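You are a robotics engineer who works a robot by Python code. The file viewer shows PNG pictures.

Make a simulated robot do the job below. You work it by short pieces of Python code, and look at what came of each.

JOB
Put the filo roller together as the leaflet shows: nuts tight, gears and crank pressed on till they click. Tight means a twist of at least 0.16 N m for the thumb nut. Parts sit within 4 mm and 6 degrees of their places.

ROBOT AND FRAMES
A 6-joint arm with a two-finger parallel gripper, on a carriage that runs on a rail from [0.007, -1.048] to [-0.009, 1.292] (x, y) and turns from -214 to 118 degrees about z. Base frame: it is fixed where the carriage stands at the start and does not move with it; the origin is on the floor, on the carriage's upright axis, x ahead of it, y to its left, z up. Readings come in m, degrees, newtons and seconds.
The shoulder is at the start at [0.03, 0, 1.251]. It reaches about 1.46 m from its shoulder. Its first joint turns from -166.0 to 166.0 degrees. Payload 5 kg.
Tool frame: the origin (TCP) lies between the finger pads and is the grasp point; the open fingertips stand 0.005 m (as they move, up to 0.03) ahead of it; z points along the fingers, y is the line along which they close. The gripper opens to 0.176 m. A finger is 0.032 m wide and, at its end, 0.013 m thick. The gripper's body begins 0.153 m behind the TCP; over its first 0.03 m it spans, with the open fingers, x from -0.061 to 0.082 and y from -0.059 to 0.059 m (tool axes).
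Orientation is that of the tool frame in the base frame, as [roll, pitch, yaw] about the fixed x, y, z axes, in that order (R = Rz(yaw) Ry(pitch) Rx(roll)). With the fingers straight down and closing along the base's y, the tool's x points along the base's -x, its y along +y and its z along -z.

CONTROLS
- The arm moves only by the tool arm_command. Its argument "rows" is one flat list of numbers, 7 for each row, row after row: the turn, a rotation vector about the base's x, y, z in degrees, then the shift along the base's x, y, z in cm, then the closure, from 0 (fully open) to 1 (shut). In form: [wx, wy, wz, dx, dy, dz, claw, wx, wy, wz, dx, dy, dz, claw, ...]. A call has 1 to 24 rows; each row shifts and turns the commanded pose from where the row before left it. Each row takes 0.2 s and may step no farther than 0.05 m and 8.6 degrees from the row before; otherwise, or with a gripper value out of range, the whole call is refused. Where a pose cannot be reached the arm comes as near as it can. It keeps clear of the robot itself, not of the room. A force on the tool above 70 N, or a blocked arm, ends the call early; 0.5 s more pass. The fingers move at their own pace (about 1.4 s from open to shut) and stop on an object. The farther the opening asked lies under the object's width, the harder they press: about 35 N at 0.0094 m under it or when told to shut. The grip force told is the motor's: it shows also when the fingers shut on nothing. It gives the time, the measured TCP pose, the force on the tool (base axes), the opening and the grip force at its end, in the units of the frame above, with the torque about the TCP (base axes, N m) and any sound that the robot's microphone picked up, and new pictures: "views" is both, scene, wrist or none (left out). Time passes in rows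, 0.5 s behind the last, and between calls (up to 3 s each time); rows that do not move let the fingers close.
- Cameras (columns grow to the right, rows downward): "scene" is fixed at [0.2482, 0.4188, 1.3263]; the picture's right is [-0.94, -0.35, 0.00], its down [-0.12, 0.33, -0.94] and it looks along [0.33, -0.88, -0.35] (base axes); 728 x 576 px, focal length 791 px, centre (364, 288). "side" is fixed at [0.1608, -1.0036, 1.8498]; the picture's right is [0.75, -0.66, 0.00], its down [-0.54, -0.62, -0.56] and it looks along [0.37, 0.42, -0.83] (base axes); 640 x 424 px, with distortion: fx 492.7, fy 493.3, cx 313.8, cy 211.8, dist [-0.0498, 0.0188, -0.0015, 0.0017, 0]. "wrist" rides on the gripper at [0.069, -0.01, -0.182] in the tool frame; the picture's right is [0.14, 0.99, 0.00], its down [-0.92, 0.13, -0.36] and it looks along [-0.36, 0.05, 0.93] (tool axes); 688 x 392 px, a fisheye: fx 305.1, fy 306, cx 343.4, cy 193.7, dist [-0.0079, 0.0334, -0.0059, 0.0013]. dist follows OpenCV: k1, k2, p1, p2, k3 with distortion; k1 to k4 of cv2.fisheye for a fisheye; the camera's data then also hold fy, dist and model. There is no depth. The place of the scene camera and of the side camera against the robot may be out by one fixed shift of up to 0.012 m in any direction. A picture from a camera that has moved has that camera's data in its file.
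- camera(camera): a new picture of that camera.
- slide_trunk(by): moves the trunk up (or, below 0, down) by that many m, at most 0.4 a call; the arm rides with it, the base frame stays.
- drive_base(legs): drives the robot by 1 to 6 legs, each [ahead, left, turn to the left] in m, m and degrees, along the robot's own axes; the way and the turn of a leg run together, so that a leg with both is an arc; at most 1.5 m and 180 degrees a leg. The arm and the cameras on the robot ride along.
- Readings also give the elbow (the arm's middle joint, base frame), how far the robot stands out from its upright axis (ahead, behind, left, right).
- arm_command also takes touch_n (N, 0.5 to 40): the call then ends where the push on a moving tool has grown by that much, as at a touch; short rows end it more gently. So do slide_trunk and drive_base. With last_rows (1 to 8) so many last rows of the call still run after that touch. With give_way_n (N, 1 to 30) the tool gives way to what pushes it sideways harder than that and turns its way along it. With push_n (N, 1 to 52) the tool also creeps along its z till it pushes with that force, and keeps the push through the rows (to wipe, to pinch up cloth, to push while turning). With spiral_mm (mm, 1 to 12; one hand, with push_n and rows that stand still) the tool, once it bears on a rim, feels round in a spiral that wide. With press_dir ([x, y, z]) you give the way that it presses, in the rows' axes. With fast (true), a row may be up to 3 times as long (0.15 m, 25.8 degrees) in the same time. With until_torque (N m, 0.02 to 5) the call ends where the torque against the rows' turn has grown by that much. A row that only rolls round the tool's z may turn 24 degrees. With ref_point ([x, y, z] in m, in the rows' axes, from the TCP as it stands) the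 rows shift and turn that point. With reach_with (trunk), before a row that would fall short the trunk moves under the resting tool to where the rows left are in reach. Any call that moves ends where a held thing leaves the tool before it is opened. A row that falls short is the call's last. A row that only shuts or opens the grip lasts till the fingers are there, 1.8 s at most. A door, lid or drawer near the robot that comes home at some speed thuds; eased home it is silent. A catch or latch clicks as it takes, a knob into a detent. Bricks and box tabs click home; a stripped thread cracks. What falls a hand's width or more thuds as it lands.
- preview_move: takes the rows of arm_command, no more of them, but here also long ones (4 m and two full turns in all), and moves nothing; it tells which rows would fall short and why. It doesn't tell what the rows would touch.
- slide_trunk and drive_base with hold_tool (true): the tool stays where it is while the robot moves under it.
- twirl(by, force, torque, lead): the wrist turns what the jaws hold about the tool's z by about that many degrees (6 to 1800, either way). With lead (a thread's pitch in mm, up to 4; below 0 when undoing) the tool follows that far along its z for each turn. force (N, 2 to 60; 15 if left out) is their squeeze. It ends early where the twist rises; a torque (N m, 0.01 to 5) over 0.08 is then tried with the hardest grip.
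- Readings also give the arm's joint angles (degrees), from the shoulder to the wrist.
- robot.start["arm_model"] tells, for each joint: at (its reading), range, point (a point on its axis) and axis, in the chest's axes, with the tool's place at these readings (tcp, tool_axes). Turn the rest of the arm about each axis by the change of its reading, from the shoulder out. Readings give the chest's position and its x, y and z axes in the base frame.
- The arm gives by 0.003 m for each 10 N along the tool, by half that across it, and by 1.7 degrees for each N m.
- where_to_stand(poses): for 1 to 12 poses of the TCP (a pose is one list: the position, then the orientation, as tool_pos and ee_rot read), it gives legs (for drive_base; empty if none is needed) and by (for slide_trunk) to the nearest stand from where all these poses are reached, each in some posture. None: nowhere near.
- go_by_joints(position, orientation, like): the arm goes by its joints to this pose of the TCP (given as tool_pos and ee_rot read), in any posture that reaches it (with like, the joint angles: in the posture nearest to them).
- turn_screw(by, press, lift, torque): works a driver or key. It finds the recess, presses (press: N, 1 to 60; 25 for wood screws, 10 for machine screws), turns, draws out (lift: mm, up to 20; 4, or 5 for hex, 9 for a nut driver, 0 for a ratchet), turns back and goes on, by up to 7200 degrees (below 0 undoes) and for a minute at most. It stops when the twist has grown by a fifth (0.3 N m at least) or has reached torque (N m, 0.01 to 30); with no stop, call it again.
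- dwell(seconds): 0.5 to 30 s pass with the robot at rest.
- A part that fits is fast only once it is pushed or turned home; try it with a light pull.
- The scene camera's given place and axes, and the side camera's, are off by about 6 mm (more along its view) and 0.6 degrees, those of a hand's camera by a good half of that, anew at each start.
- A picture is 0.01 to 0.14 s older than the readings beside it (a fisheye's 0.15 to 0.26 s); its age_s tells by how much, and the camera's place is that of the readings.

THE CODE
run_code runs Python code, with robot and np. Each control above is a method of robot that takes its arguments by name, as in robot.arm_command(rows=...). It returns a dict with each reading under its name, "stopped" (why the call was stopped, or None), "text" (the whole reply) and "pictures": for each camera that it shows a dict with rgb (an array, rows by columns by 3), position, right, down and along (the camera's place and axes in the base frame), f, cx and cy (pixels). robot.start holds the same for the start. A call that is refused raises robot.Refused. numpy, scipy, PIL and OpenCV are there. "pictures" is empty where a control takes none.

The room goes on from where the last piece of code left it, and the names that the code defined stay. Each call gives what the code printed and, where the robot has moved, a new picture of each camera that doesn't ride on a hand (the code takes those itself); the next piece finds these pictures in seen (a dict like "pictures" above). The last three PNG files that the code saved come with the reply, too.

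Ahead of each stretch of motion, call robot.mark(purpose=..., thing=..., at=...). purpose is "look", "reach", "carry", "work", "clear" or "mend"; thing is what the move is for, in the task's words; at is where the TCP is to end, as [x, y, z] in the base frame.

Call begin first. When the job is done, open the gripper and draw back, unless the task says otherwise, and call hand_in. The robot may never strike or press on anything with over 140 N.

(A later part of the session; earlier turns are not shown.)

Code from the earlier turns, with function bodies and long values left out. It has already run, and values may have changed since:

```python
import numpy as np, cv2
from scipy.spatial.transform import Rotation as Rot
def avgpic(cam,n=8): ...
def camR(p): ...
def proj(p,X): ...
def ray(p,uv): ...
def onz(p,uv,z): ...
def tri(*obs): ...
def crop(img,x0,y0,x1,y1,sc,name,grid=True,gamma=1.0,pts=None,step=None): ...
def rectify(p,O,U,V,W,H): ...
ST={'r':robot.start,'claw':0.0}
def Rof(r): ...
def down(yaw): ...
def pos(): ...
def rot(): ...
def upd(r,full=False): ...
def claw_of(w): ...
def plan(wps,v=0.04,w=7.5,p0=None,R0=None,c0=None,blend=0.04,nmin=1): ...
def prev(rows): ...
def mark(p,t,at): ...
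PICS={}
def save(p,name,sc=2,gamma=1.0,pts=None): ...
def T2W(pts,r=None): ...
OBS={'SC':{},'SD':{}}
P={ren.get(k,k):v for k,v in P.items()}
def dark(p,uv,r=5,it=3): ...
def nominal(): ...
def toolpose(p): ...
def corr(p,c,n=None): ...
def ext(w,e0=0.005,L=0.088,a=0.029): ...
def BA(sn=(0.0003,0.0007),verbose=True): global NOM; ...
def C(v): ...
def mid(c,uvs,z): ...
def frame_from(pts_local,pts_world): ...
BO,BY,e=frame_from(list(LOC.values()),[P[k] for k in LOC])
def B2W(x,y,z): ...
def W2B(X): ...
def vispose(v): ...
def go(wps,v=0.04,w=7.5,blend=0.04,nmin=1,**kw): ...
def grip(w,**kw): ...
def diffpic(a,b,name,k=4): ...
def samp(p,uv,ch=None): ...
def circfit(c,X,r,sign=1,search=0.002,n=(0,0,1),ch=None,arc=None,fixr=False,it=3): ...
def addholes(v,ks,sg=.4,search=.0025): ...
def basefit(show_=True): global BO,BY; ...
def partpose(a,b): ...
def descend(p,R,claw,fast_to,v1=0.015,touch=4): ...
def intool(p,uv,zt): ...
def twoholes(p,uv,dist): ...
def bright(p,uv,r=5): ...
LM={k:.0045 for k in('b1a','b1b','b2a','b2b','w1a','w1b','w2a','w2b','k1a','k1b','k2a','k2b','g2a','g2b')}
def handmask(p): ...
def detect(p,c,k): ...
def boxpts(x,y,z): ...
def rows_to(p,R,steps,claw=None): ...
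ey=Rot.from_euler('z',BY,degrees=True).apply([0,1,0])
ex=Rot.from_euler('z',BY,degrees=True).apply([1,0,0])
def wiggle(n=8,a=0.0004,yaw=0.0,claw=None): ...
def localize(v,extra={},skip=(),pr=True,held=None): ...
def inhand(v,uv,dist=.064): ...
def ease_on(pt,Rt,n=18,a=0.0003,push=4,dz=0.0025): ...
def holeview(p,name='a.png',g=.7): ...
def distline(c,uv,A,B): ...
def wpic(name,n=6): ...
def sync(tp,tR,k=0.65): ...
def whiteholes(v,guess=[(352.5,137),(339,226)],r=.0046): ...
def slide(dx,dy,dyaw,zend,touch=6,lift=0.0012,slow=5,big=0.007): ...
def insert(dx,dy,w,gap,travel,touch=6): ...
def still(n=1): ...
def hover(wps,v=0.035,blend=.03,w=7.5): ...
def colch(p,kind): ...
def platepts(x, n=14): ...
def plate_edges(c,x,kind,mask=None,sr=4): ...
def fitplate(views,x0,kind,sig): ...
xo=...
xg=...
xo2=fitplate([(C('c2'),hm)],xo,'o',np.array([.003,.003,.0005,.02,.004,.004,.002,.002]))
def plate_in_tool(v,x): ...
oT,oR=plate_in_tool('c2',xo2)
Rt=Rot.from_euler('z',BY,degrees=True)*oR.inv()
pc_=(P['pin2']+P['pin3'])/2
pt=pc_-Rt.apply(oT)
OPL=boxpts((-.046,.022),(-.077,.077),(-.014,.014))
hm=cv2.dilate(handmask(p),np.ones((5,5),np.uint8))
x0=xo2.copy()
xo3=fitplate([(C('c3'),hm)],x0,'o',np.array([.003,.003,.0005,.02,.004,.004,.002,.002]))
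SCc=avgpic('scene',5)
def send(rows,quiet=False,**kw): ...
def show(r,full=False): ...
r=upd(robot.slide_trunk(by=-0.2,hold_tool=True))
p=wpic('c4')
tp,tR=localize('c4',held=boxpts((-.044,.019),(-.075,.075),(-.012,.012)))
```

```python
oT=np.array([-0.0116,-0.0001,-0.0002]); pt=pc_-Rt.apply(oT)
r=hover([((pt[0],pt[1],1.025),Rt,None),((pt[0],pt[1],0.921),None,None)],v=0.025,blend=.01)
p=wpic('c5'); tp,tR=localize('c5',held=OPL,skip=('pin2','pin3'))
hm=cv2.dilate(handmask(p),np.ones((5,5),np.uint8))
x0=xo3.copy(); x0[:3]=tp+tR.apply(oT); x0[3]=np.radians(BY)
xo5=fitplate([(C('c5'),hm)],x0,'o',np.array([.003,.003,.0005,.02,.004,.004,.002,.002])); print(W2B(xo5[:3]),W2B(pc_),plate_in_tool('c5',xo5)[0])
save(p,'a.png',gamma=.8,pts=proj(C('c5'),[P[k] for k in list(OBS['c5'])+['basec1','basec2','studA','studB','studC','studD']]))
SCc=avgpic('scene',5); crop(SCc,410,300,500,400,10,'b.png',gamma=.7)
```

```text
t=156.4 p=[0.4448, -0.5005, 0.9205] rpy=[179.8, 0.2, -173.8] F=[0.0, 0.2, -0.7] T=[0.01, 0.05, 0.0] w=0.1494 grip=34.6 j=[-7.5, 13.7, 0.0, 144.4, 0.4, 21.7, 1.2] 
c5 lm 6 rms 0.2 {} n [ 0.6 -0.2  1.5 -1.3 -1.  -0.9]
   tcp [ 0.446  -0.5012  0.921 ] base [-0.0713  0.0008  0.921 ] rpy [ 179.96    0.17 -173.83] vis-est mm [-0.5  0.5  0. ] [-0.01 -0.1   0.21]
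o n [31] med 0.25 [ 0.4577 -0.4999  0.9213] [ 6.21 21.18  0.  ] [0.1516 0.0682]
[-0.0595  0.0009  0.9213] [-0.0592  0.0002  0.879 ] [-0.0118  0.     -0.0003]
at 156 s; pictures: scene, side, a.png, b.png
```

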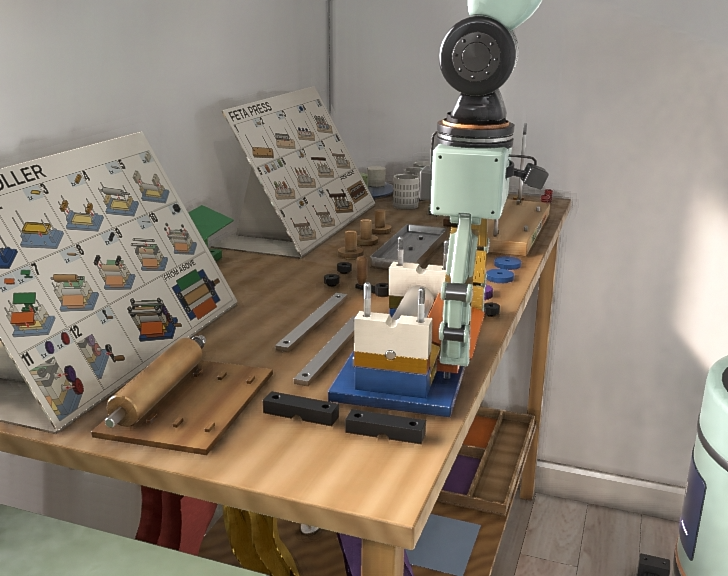

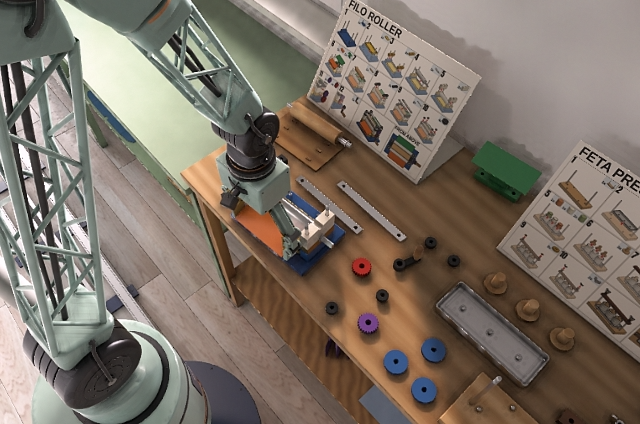

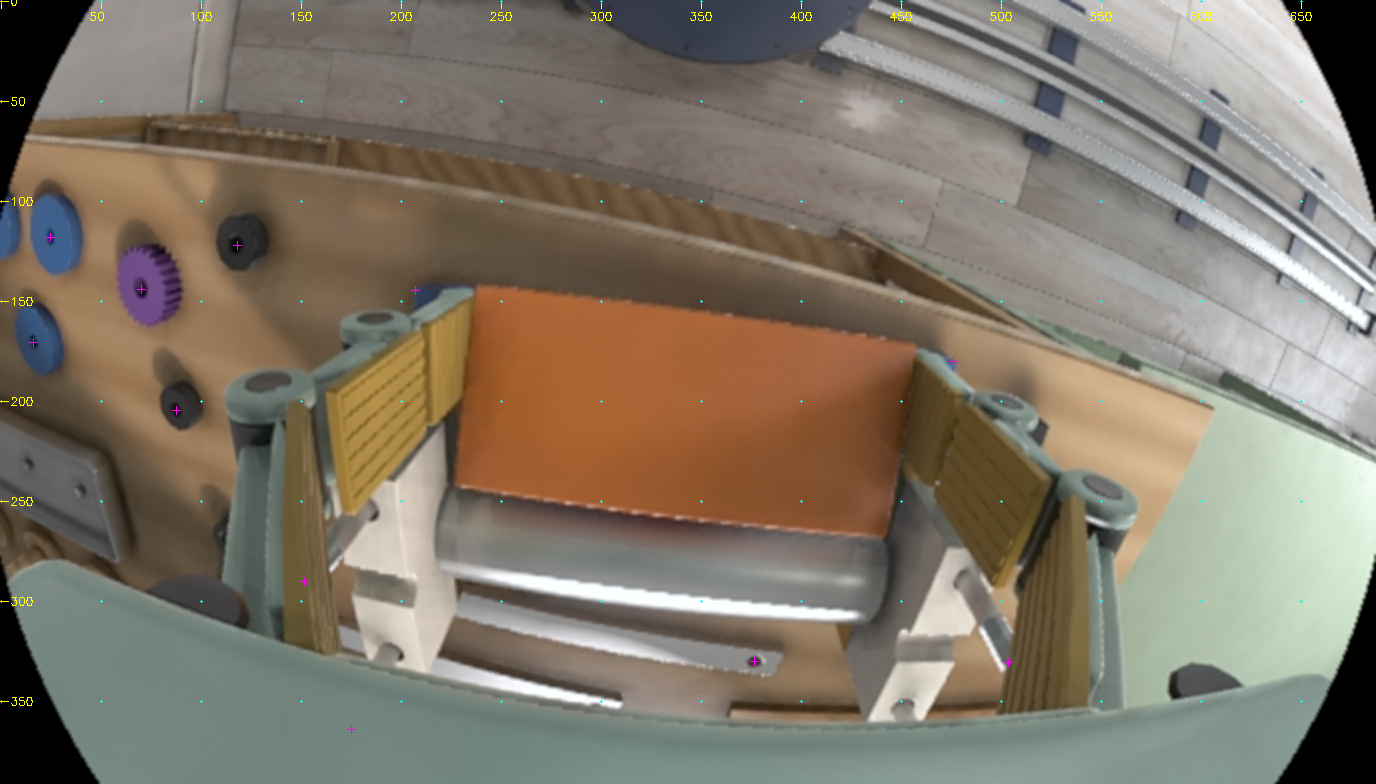

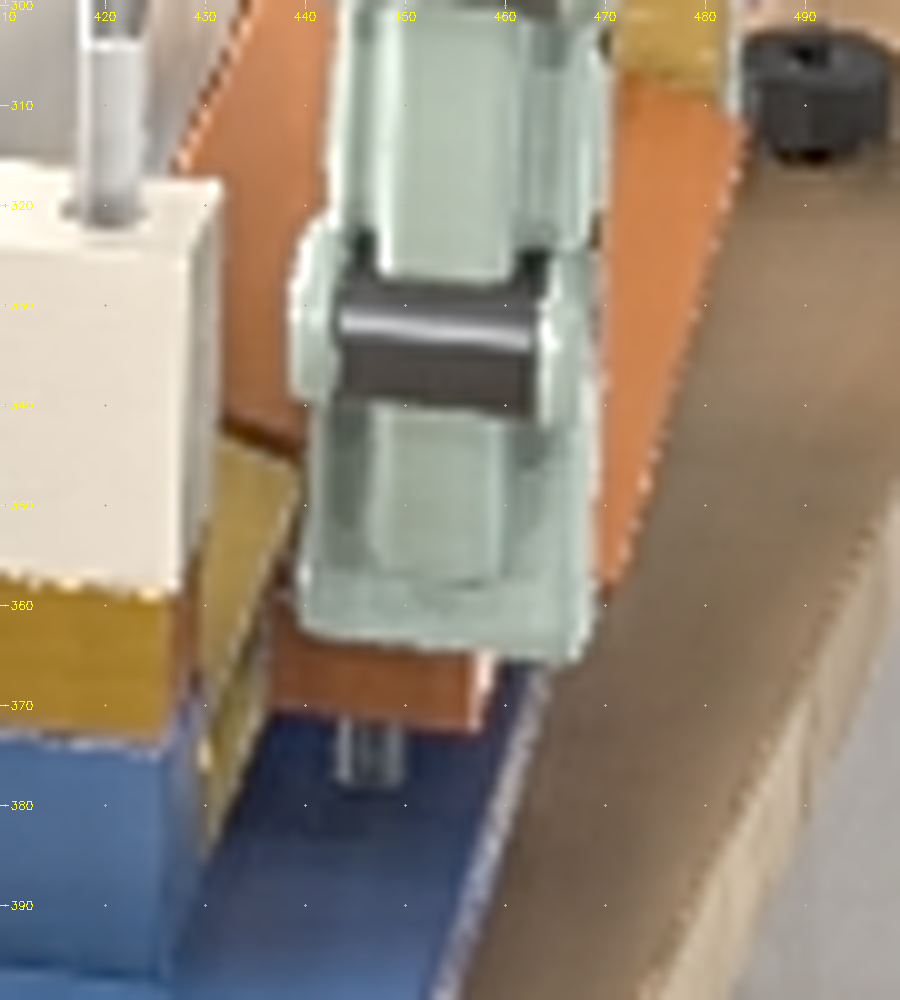

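```python
def ony(c,uv,y):
    """pixel -> point on the base-frame plane y=const (base coordinates)"""
    o=W2B(c['position']); d=Rot.from_euler('z',-BY,degrees=True).apply(ray(c,uv)); return np.squeeze(o+d*((y-o[1])/d[:,1])[:,None])
cS=C(SCc)
for y in(.057,.059,.061): print(y,ony(cS,[(436.5,370.7),(457.3,372.7)],y).round(4).tolist())
print('pin',ony(cS,[(446.5,375),(446.7,367.5)],.0452))
cg=C('c1'); f=onz(cg,[(255.3,240),(370.3,246)],.8503); f2=onz(cg,[(251.5,247),(372.3,253.5)],.8643)
print('green foot',Rot.from_euler('z',-xg[3]).apply(np.r_[f,f2]-xg[:3]))
f3=onz(C('c2'),[(240,277),(376.5,285),(240.5,299.5),(375.5,307),(257,290.7),(358.5,297)],.8643); print(Rot.from_euler('z',-xg[3]).apply(f3-xg[:3]))
crop(SCc,425,350,470,385,24,'b.png',gamma=.6,step=5)
```

```text
0.057 [[-0.0487, 0.057, 0.8791], [-0.0744, 0.057, 0.8797]]
0.059 [[-0.049, 0.059, 0.8801], [-0.0747, 0.059, 0.8807]]
0.061 [[-0.0493, 0.061, 0.8811], [-0.0749, 0.061, 0.8817]]
pin [[-0.0598  0.0452  0.8688]
 [-0.0596  0.0452  0.8792]]
green foot [[-0.0121 -0.0597 -0.0795]
 [-0.0126  0.0594 -0.0795]
 [-0.0121 -0.0601 -0.0655]
 [-0.0126  0.0602 -0.0655]]
[[-0.014  -0.058  -0.0655]
 [-0.0141  0.0599 -0.0655]
 [ 0.0127 -0.0614 -0.0655]
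 [ 0.0116  0.0618 -0.0655]
 [-0.0002 -0.044  -0.0655]
 [-0.0001  0.0456 -0.0655]]
at 156 s; pictures: b.png
```

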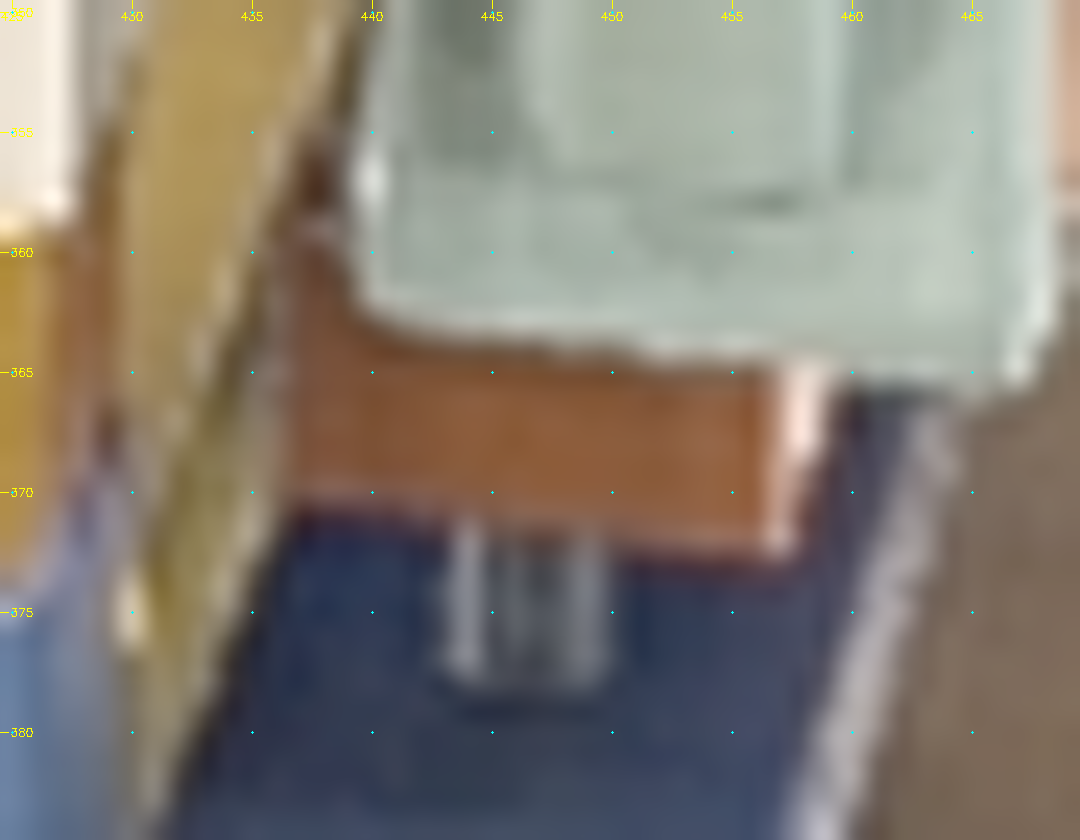

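```python
sync(tp,tR,1.0); OBS.pop('c5')
d=100*(0.0017*ex-0.0006*ey)
r=send([[0,0,-0.05,d[0],d[1],0,ST['claw']]]+[[0,0,0,0,0,-100*s,ST['claw']] for s in [.001]*7+[.002]*8],touch_n=5)
SCc=avgpic('scene',5); crop(SCc,420,340,480,395,14,'b.png',gamma=.6,step=5)
```

```text
t=159.6 p=[0.4458, -0.501, 0.9052] rpy=[179.9, 0.1, -173.8] F=[0.0, -0.2, -0.9] T=[-0.04, -0.05, -0.03] w=0.1494 grip=34.7 j=[-7.4, 15.5, 0.0, 144.9, 0.4, 19.6, 1.1] STOP
   > stopped in row 14: the force on the tool changed by as much as was asked; the commanded pose now lies on the row's line, as far along as the tool got
at 160 s; pictures: scene, side, b.png
```

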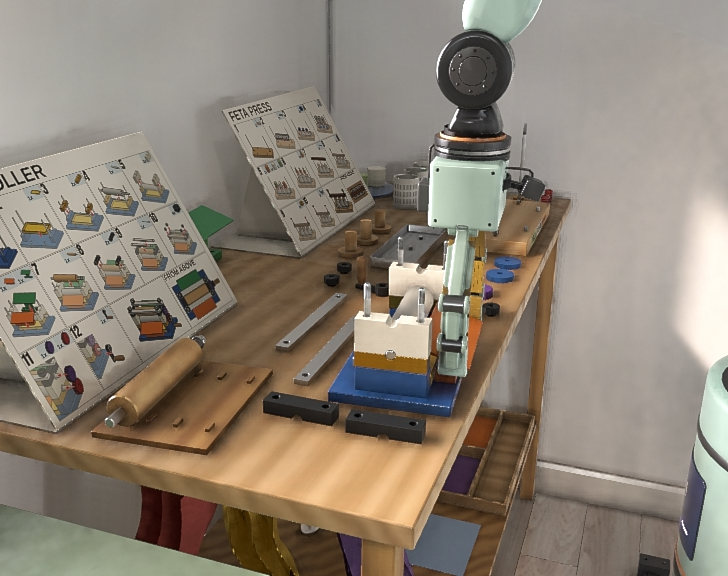

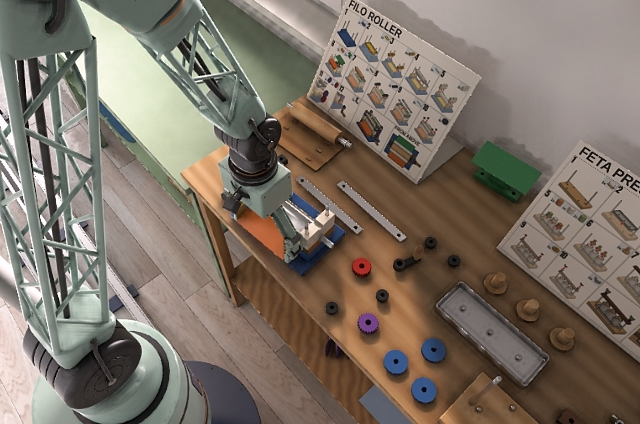

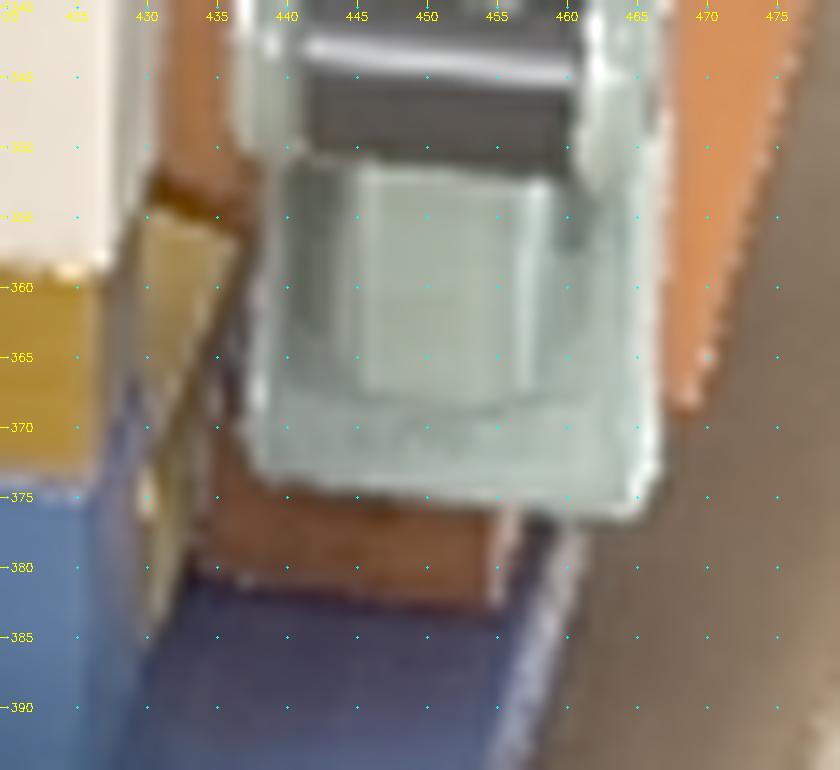

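```python
fl=onz(C('SC'),[(560,478),(700,500)],0.0); print('end wall',fl)
d_=ray(C('SC'),(331,60))[0]; o_=C('SC')['position']; print('corner',o_+d_*(fl[:,1].mean()-o_[1])/d_[1])
p=wpic('c6'); tp,tR=localize('c6',held=OPL,skip=('pin2','pin3')); sync(tp,tR,1.0); OBS.pop('c6')
LM.pop('pin2'); LM.pop('pin3')
Rz_=lambda a:Rot.from_euler('z',a,degrees=True); Ry_=lambda a:Rot.from_euler('y',a,degrees=True); Rx_=lambda a:Rot.from_euler('x',a,degrees=True)
Rg=Rz_(5.5)*Ry_(-13)*down(180); gp=xg[:3]+Rz_(5.5).apply([0.012,0.001,0.004])-Rg.apply([0,0,0.003]); print(gp)
wps=[((tp[0],tp[1],1.045),down(186),None),((0.90,-0.72,1.06),Rz_(5.5)*Ry_(-11)*down(180),None),(gp+[-0.004,0,0.085],Rg,None),(gp+[0,0,0.04],None,None)]
rows=plan(wps+[(gp,None,None)],p0=ST['p'],R0=ST['R'],v=0.045); prev(rows)
```

```text
end wall [[ 0.3826 -1.6134  0.    ]
 [ 0.0051 -1.6448  0.    ]]
corner [ 1.0958 -1.6291  1.1405]
c6 lm 4 rms 0.23 {} n [ 0.7 -1.2  0.5 -1.9 -0.6 -0.5]
   tcp [ 0.4479 -0.502   0.9058] base [-0.0694 -0.0001  0.9058] rpy [ 179.93    0.09 -173.78] vis-est mm [ 2.1 -1.   0.6] [-0.03  0.01  0.02]
[ 0.9966 -0.7511  0.9368]
every row is in reach
at 160 s; pictures: scene, side
```

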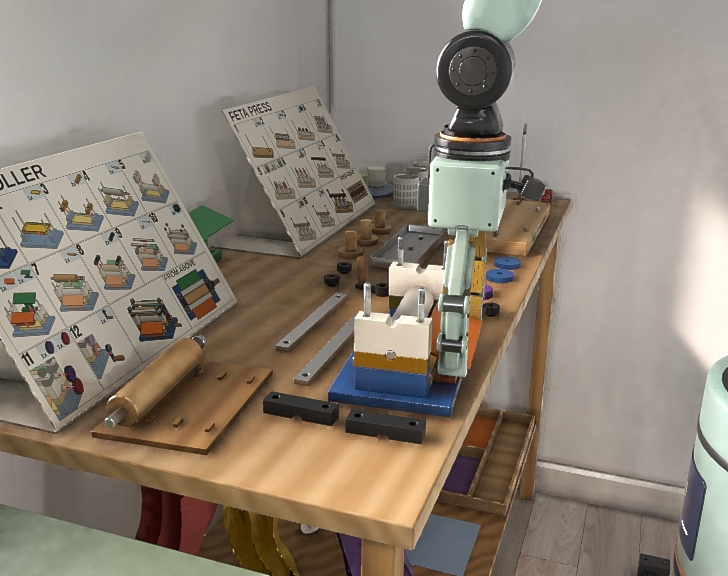

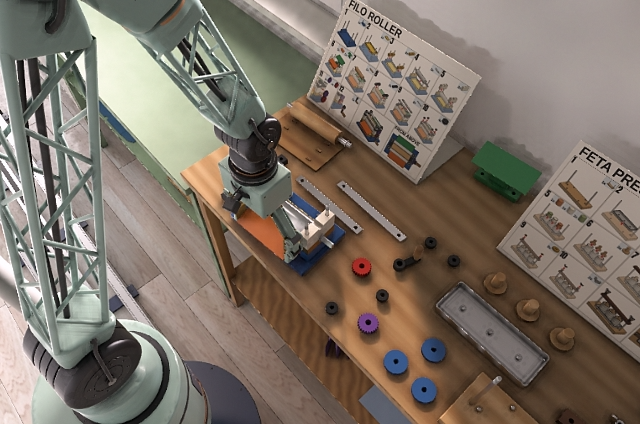

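```python
mark('clear','orange chute',(tp[0],tp[1],1.04))
r=grip(0.160,quiet=True)
gp=np.array([0.9966,-0.7510,0.9368])
mark('reach','green chute',gp)
r=hover([((tp[0],tp[1],1.05),down(186),None),((0.86,-0.742,1.06),Rz_(5.5)*Ry_(-11)*down(180),None),((0.992,-0.745,1.025),Rg,None),(gp+[0,0,0.04],None,None)],v=0.04,blend=.025)
p=wpic('d1'); hm=cv2.dilate(handmask(p),np.ones((5,5),np.uint8))
xg1=fitplate([(C('d1'),hm)],xg,'g',np.array([.004,.004,.001,.02,.004,.004,.001,.001]))
tp,tR=toolpose(p); print(tp,tR.as_euler('xyz',degrees=True),'plate in tool',plate_in_tool('d1',xg1)[0],plate_in_tool('d1',xg1)[1].as_euler('xyz',degrees=True))
save(p,'a.png',gamma=.7,pts=proj(C('d1'),platepts(xg1)[0]))
```

```text
t=165.4 p=[0.9963, -0.7502, 0.9781] rpy=[179.7, 13.0, -174.6] F=[0.4, 0.2, 0.2] T=[0.0, -0.05, 0.0] w=0.1595 grip=0.0 j=[13.1, 43.3, 0.0, 76.2, 5.8, 48.3, -21.7] 
g n [42] med 0.11 [ 0.9834 -0.7528  0.929 ] [ 5.82 19.98 -0.04] [0.1505 0.0682]
[ 0.9961 -0.7498  0.9755] [ 179.712    13.107  -174.4493] plate in tool [ 0.0232 -0.002   0.0424] [179.7671 -13.1081 179.7902]
at 165 s; pictures: scene, side, a.png
```

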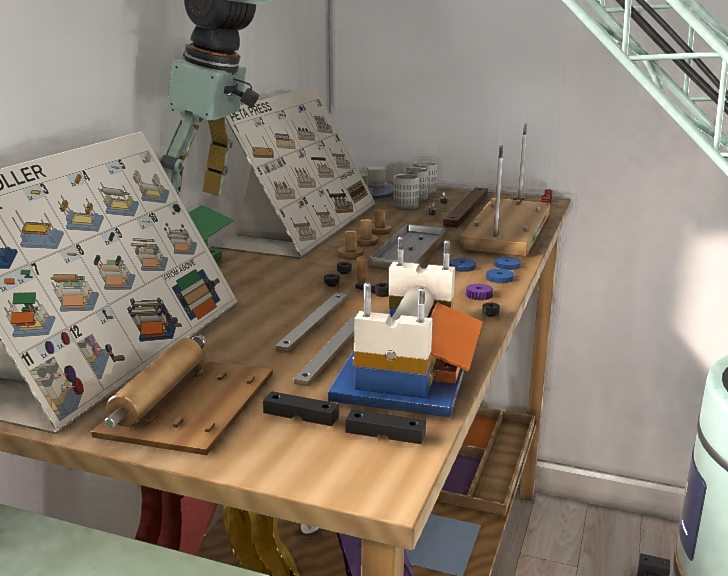

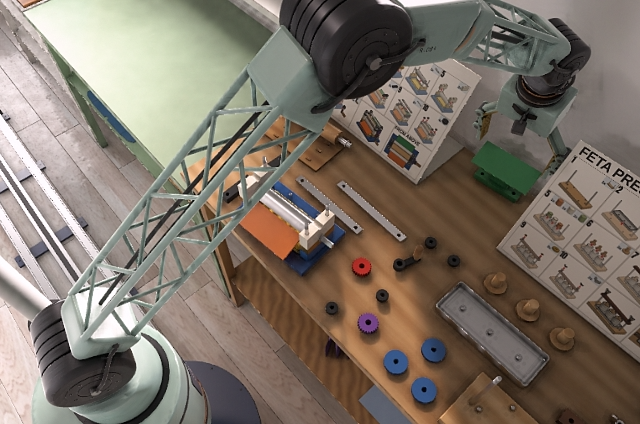

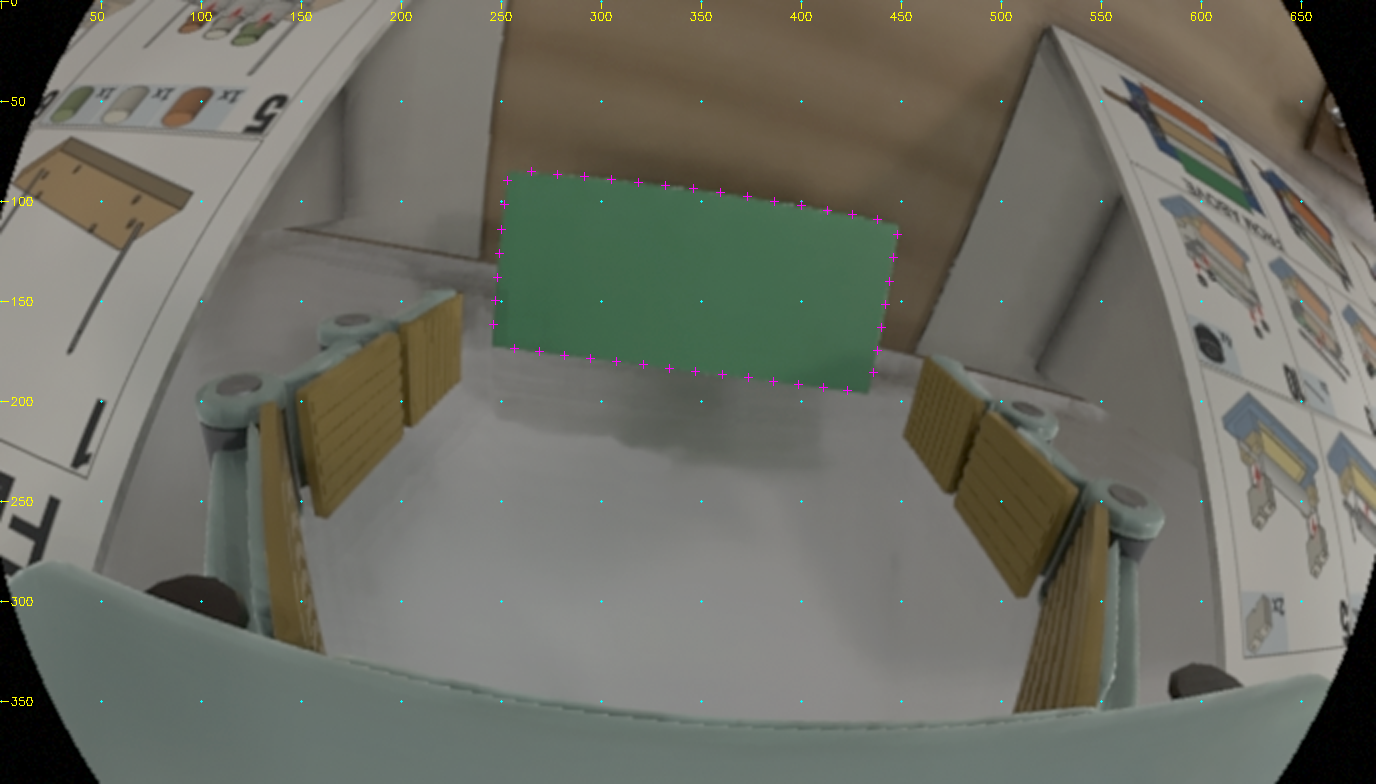

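```python
r=go([(ST['p']+[-0.001,-0.0009,-0.012],None,None),(ST['p']+[-0.001,-0.0009,-0.040],None,None)],v=0.006,touch_n=4,blend=.004)
assert not r['stopped']
r=grip(0.138); r=send(still(2),quiet=True)
p=wpic('d2'); hm=cv2.dilate(handmask(p),np.ones((5,5),np.uint8))
xg2=fitplate([(C('d2'),hm)],xg1,'g',np.array([.004,.004,.002,.02,.004,.004,.0005,.0005]))
gT,gR=plate_in_tool('d2',xg2); print(gT,gR.as_euler('xyz',degrees=True))
crop(p,100,80,600,330,2,'a.png',gamma=.7,pts=proj(C('d2'),platepts(xg2)[0]))
```

```text
t=167.7 p=[0.9943, -0.7511, 0.9361] rpy=[179.7, 13.1, -174.6] F=[-0.3, -0.2, -0.2] T=[0.02, 0.04, -0.06] w=0.1595 grip=0.1 j=[13.2, 44.9, 0.0, 78.2, 6.2, 44.7, -22.3] 
t=168.4 p=[0.9943, -0.751, 0.9364] rpy=[179.7, 13.1, -174.6] F=[-0.5, -0.1, -0.7] T=[0.01, 0.03, 0.02] w=0.1496 grip=34.2 j=[13.1, 44.9, 0.0, 78.2, 6.1, 44.7, -22.2] 
   > mean force: [-0.04, -0.18, 0.43]
g n [25] med 0.12 [ 0.9826 -0.7514  0.9309] [ 5.88 19.97  0.02] [0.1506 0.068 ]
[0.0132 0.0001 0.0026] [179.7889 -13.0607 179.7333]
at 169 s; pictures: scene, side, a.png
```

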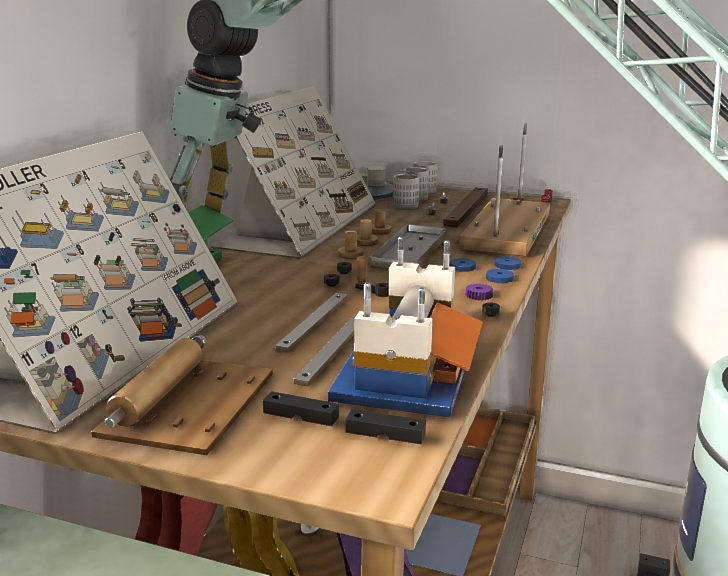

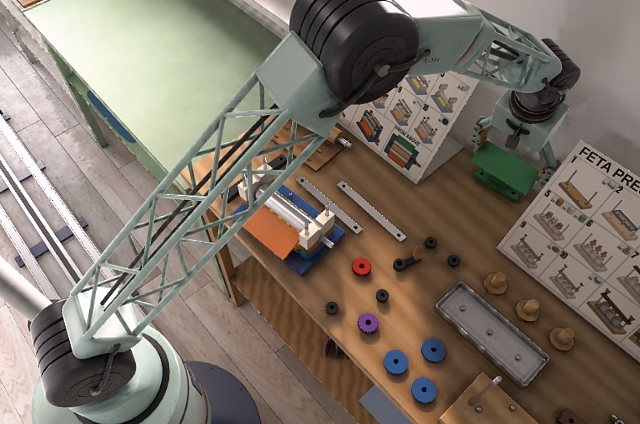

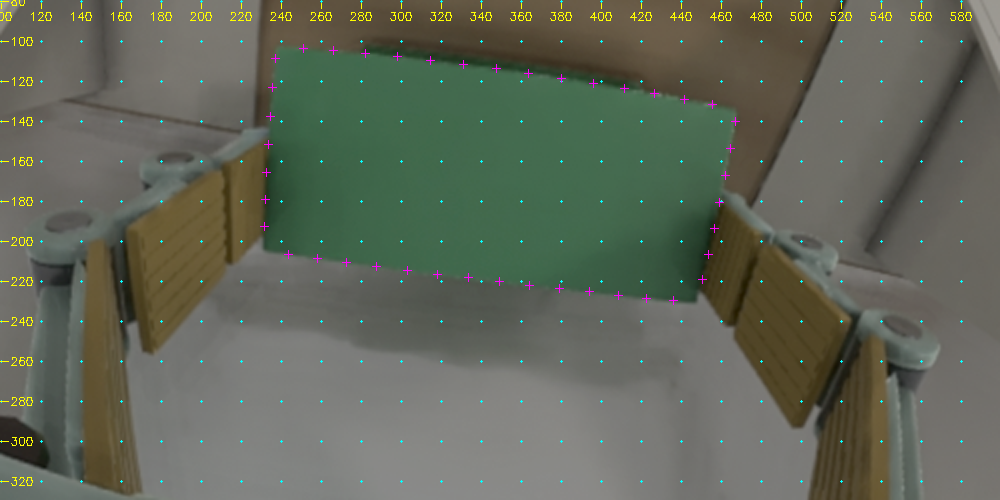

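```python
Rt=Rz_(BY)*gR.inv(); pc_=(P['pin1']+P['pin4'])/2; print(W2B(pc_))
pt=pc_-0.0003*ex-Rt.apply(gT); pt[2]=0.9368+0.0335
mark('carry','green chute',(pt[0],pt[1],0.953))
r=hover([(ST['p']+[-0.004,0.008,0.045],None,None),((0.80,-0.735,1.02),None,None),(np.r_[(pt+0.07*ex)[:2],1.0],Rt,None),((pt[0],pt[1],1.0),None,None),(pt,None,None)],v=0.035,blend=.035)
GPL=boxpts((-.022,.050),(-.078,.078),(-.005,.012))
p=wpic('d3'); tp,tR=localize('d3',held=GPL,skip=('pin1','pin4'))
hm=cv2.dilate(handmask(p),np.ones((5,5),np.uint8))
x0=xg2.copy(); x0[:3]=tp+tR.apply(gT); x0[3]=np.radians(BY)
xg3=fitplate([(C('d3'),hm)],x0,'g',np.array([.003,.003,.001,.02,.004,.004,.0005,.0005])); print(W2B(xg3[:3]),plate_in_tool('d3',xg3)[0])
print('hole bottom',W2B(tp+(tR*gR).apply([0.0003,0,-0.0795])+tR.apply(gT)),(tR*gR).as_euler('xyz',degrees=True))
save(p,'a.png',gamma=.8,pts=proj(C('d3'),[P[k] for k in list(OBS['d3'])+['basec1','basec2','studA','studB','studC','studD']]))
SCc=avgpic('scene',5); crop(SCc,320,270,420,380,9,'b.png',gamma=.7)
```

```text
[0.0592 0.     0.879 ]
t=173.5 p=[0.5878, -0.488, 0.9699] rpy=[179.5, 12.9, -174.3] F=[-0.5, 0.1, -0.6] T=[0.01, -0.07, 0.01] w=0.1496 grip=34.8 j=[-6.8, 13.9, 0.0, 134.6, 0.7, 18.5, 0.7] 
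d3 lm 5 rms 0.13 {} n [ 0.3  0.2  1.8  0.5 -0.3 -0.7]
   tcp [ 0.5875 -0.4877  0.9721] base [ 0.0709 -0.0008  0.9721] rpy [ 179.38   13.01 -174.19] vis-est mm [-0.2 -0.7  1.8] [0.32 0.09 0.06]
g n [30] med 0.22 [ 0.5746 -0.4887  0.9663] [ 5.95 19.96  0.09] [0.1505 0.0697]
[ 0.058  -0.0005  0.9663] [0.0139 0.0002 0.0028]
hole bottom [ 0.0589 -0.0002  0.8871] [0.3283 0.0502 6.2065]
at 174 s; pictures: scene, side, a.png, b.png
```

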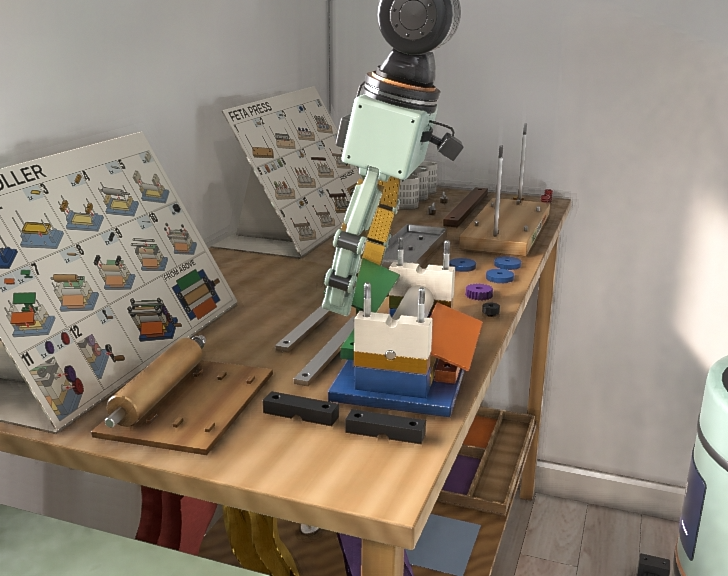

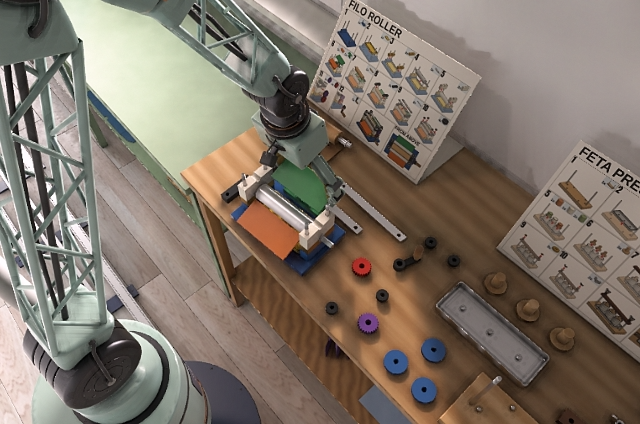

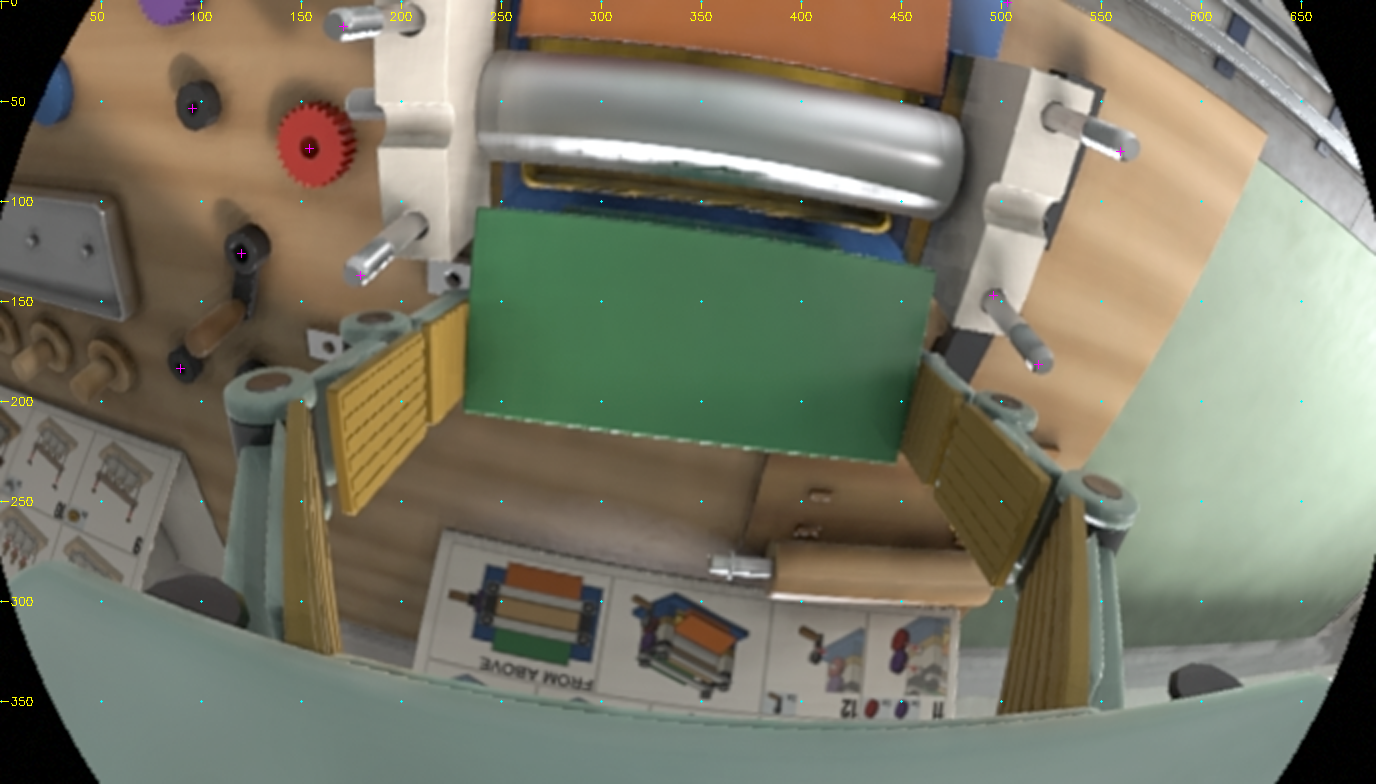

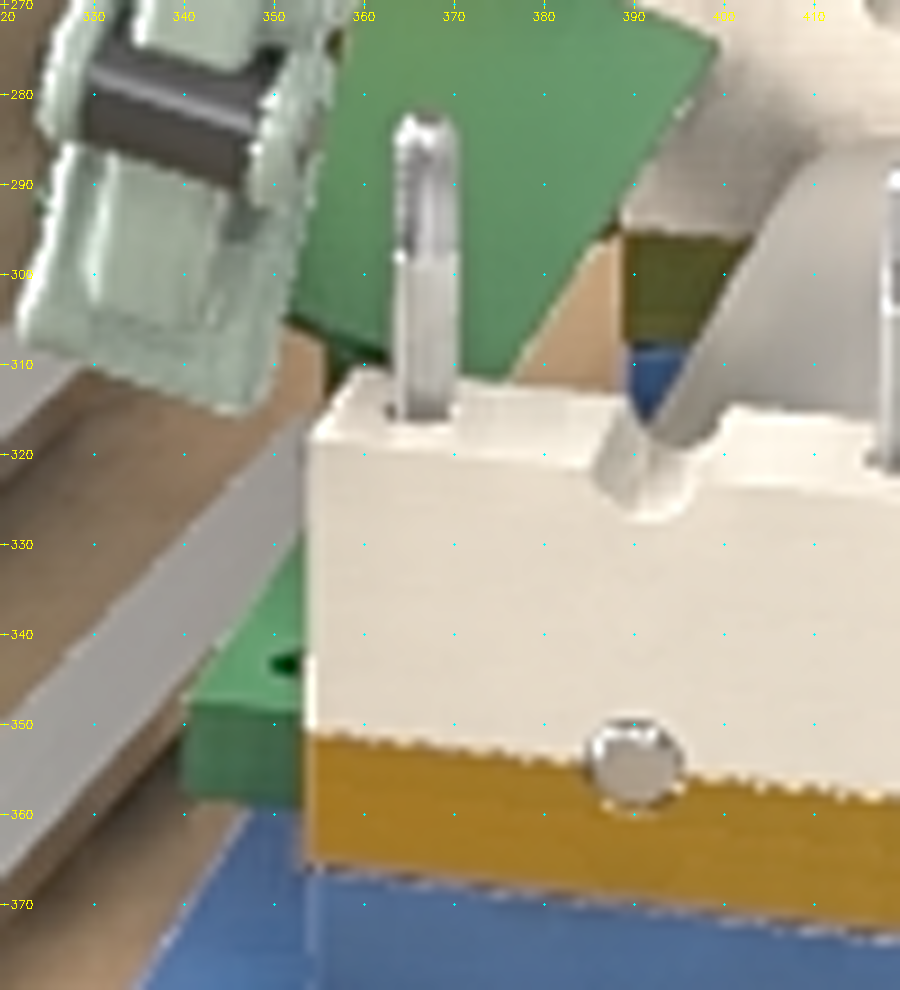

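```python
cS=C(SCc)
print('corner',ony(cS,[(339.7,358.2),(340,347.3)],.060).round(4).tolist(),'hole edge',ony(cS,(349.4,343.3),.045),'pin1',ony(cS,(354.8,356.5),.045))
crop(np.vstack([PICS['d2']['rgb'][90:145,230:480],p['rgb'][90:145,230:480]]),0,0,250,110,6,'a.png',gamma=.6,grid=False)
crop(np.hstack([p['rgb'][0:160,150:230],p['rgb'][40:200,480:580]]),0,0,180,160,6,'b.png',gamma=.8,grid=False,pts=np.r_[proj(C('d3'),[B2W(.0328,-.0947,1.0005),B2W(-.0312,-.0947,1.0005)])-[150,0],proj(C('d3'),[B2W(.0328,.0948,1.0005),B2W(-.0312,.0948,1.0005)])-[400,40]])
```

```text
corner [[0.0747, 0.06, 0.8821], [0.0743, 0.06, 0.8974]] hole edge [0.0661 0.045  0.8972] pin1 [0.0589 0.045  0.8795]
at 174 s; pictures: a.png, b.png
```

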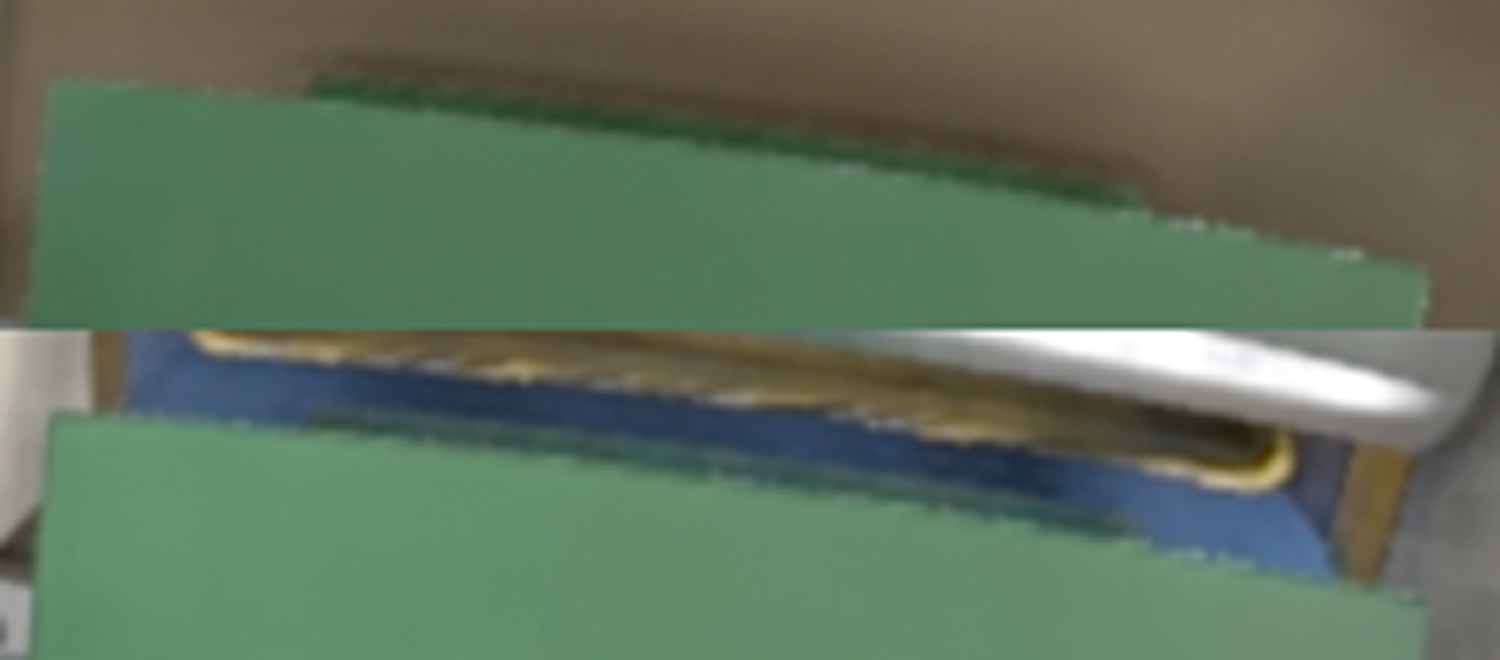

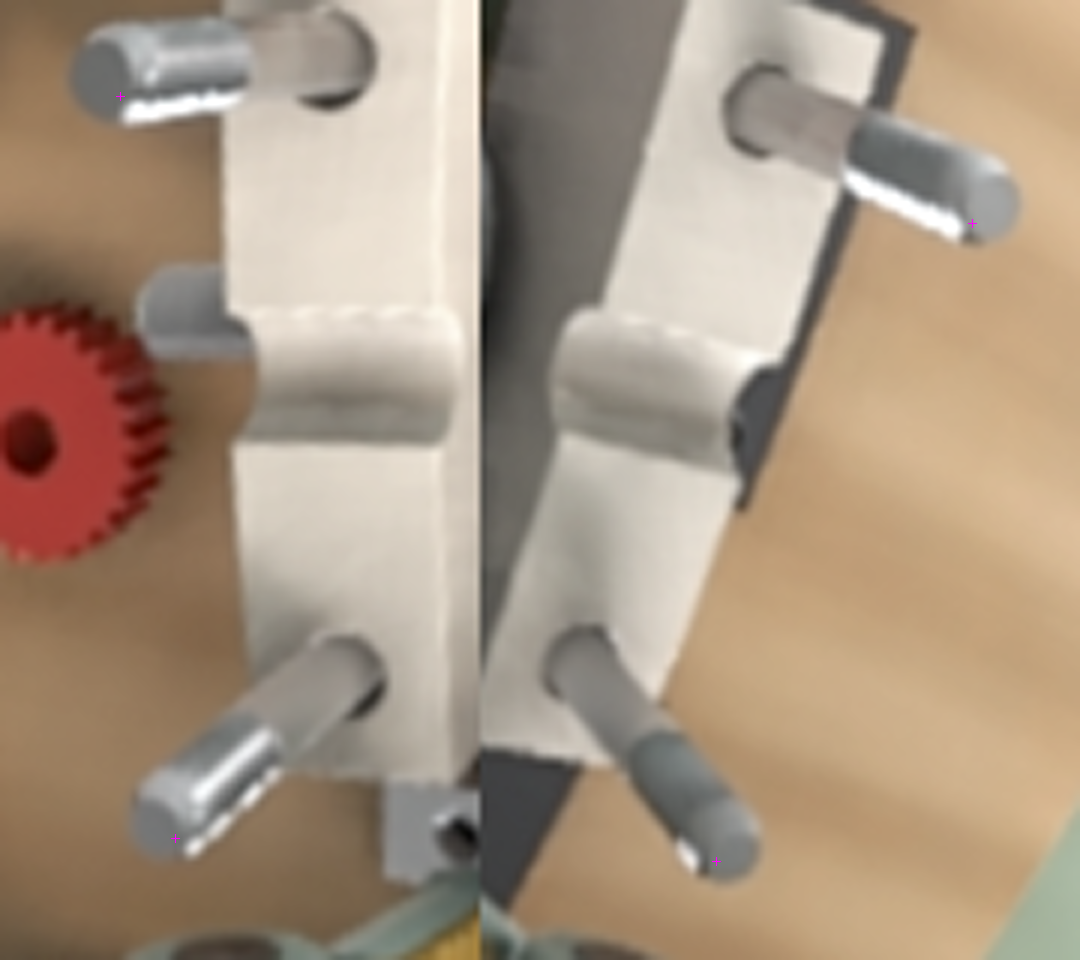

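```python
P['sA'],P['sB'],P['sC'],P['sD']=B2W(.0327,.0948,1.0003),B2W(-.0313,.0948,1.0003),B2W(.0327,-.0948,1.0003),B2W(-.0313,-.0948,1.0003)
ex_={'sD':(166,12.2,.4),'sC':(175.8,137,.4),'sB':(564.8,73.3,.4),'sA':(520.7,180.8,.4),'b1b':(*dark(p,(226,139),5),.5),'b2b':(*dark(p,(164.5,173),5),.5)}
tp,tR=localize('d3',held=GPL,skip=('pin1','pin4'),extra=ex_)
print('hole bottom',W2B(tp+(tR*gR).apply([0.0003,0,-0.0795])+tR.apply(gT)),(tR*gR).as_euler('xyz',degrees=True))
zb=(tp+(tR*gR).apply([0.0003,0,-0.0795])+tR.apply(gT))[2]
print('foot front bottom corners',W2B(onz(C('d3'),[(230+310/6-.5,90+72/6-.5),(230+1140/6-.5,90+188/6-.5)],zb)))
```

```text
d3 lm 10 rms 0.45 {'sA': [0.6, 0.9]} n [ 2.3  2.1 -0.  -5.   1.  -4.5]
   tcp [ 0.5893 -0.4871  0.9701] base [ 0.0727 -0.0004  0.9701] rpy [ 179.7    12.9  -174.34] vis-est mm [ 1.6 -0.1 -0.2] [ 0.01  0.16 -0.16]
hole bottom [ 0.0606 -0.0002  0.8851] [0.0222 0.1579 5.986 ]
foot front bottom corners [[ 0.048  -0.0606  0.8851]
 [ 0.0489  0.0594  0.8851]]
at 174 s; pictures: none, as the robot has not moved
```

```python
sync(tp,tR,1.0)
d=100*(-0.0018*ex+0.0003*ey)
r=send([[0,0,0.25,d[0],d[1],-0.15,ST['claw']]]+[[0,0,0,0,0,-100*s,ST['claw']] for s in [.0015]+[.001]*7+[.002]*7],touch_n=4)
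SCc=avgpic('scene',5); crop(SCc,320,290,420,390,7,'b.png',gamma=.7)
```

```text
t=176.8 p=[0.5847, -0.4862, 0.9558] rpy=[179.5, 13.0, -174.1] F=[0.1, -0.3, 2.1] T=[-0.08, -0.06, 0.03] w=0.1496 grip=35.2 j=[-7.0, 15.1, 0.0, 135.6, 0.3, 16.3, 1.2] STOP
   > stopped in row 14: the force on the tool changed by as much as was asked; the commanded pose now lies on the row's line, as far along as the tool got
at 177 s; pictures: scene, side, b.png
```

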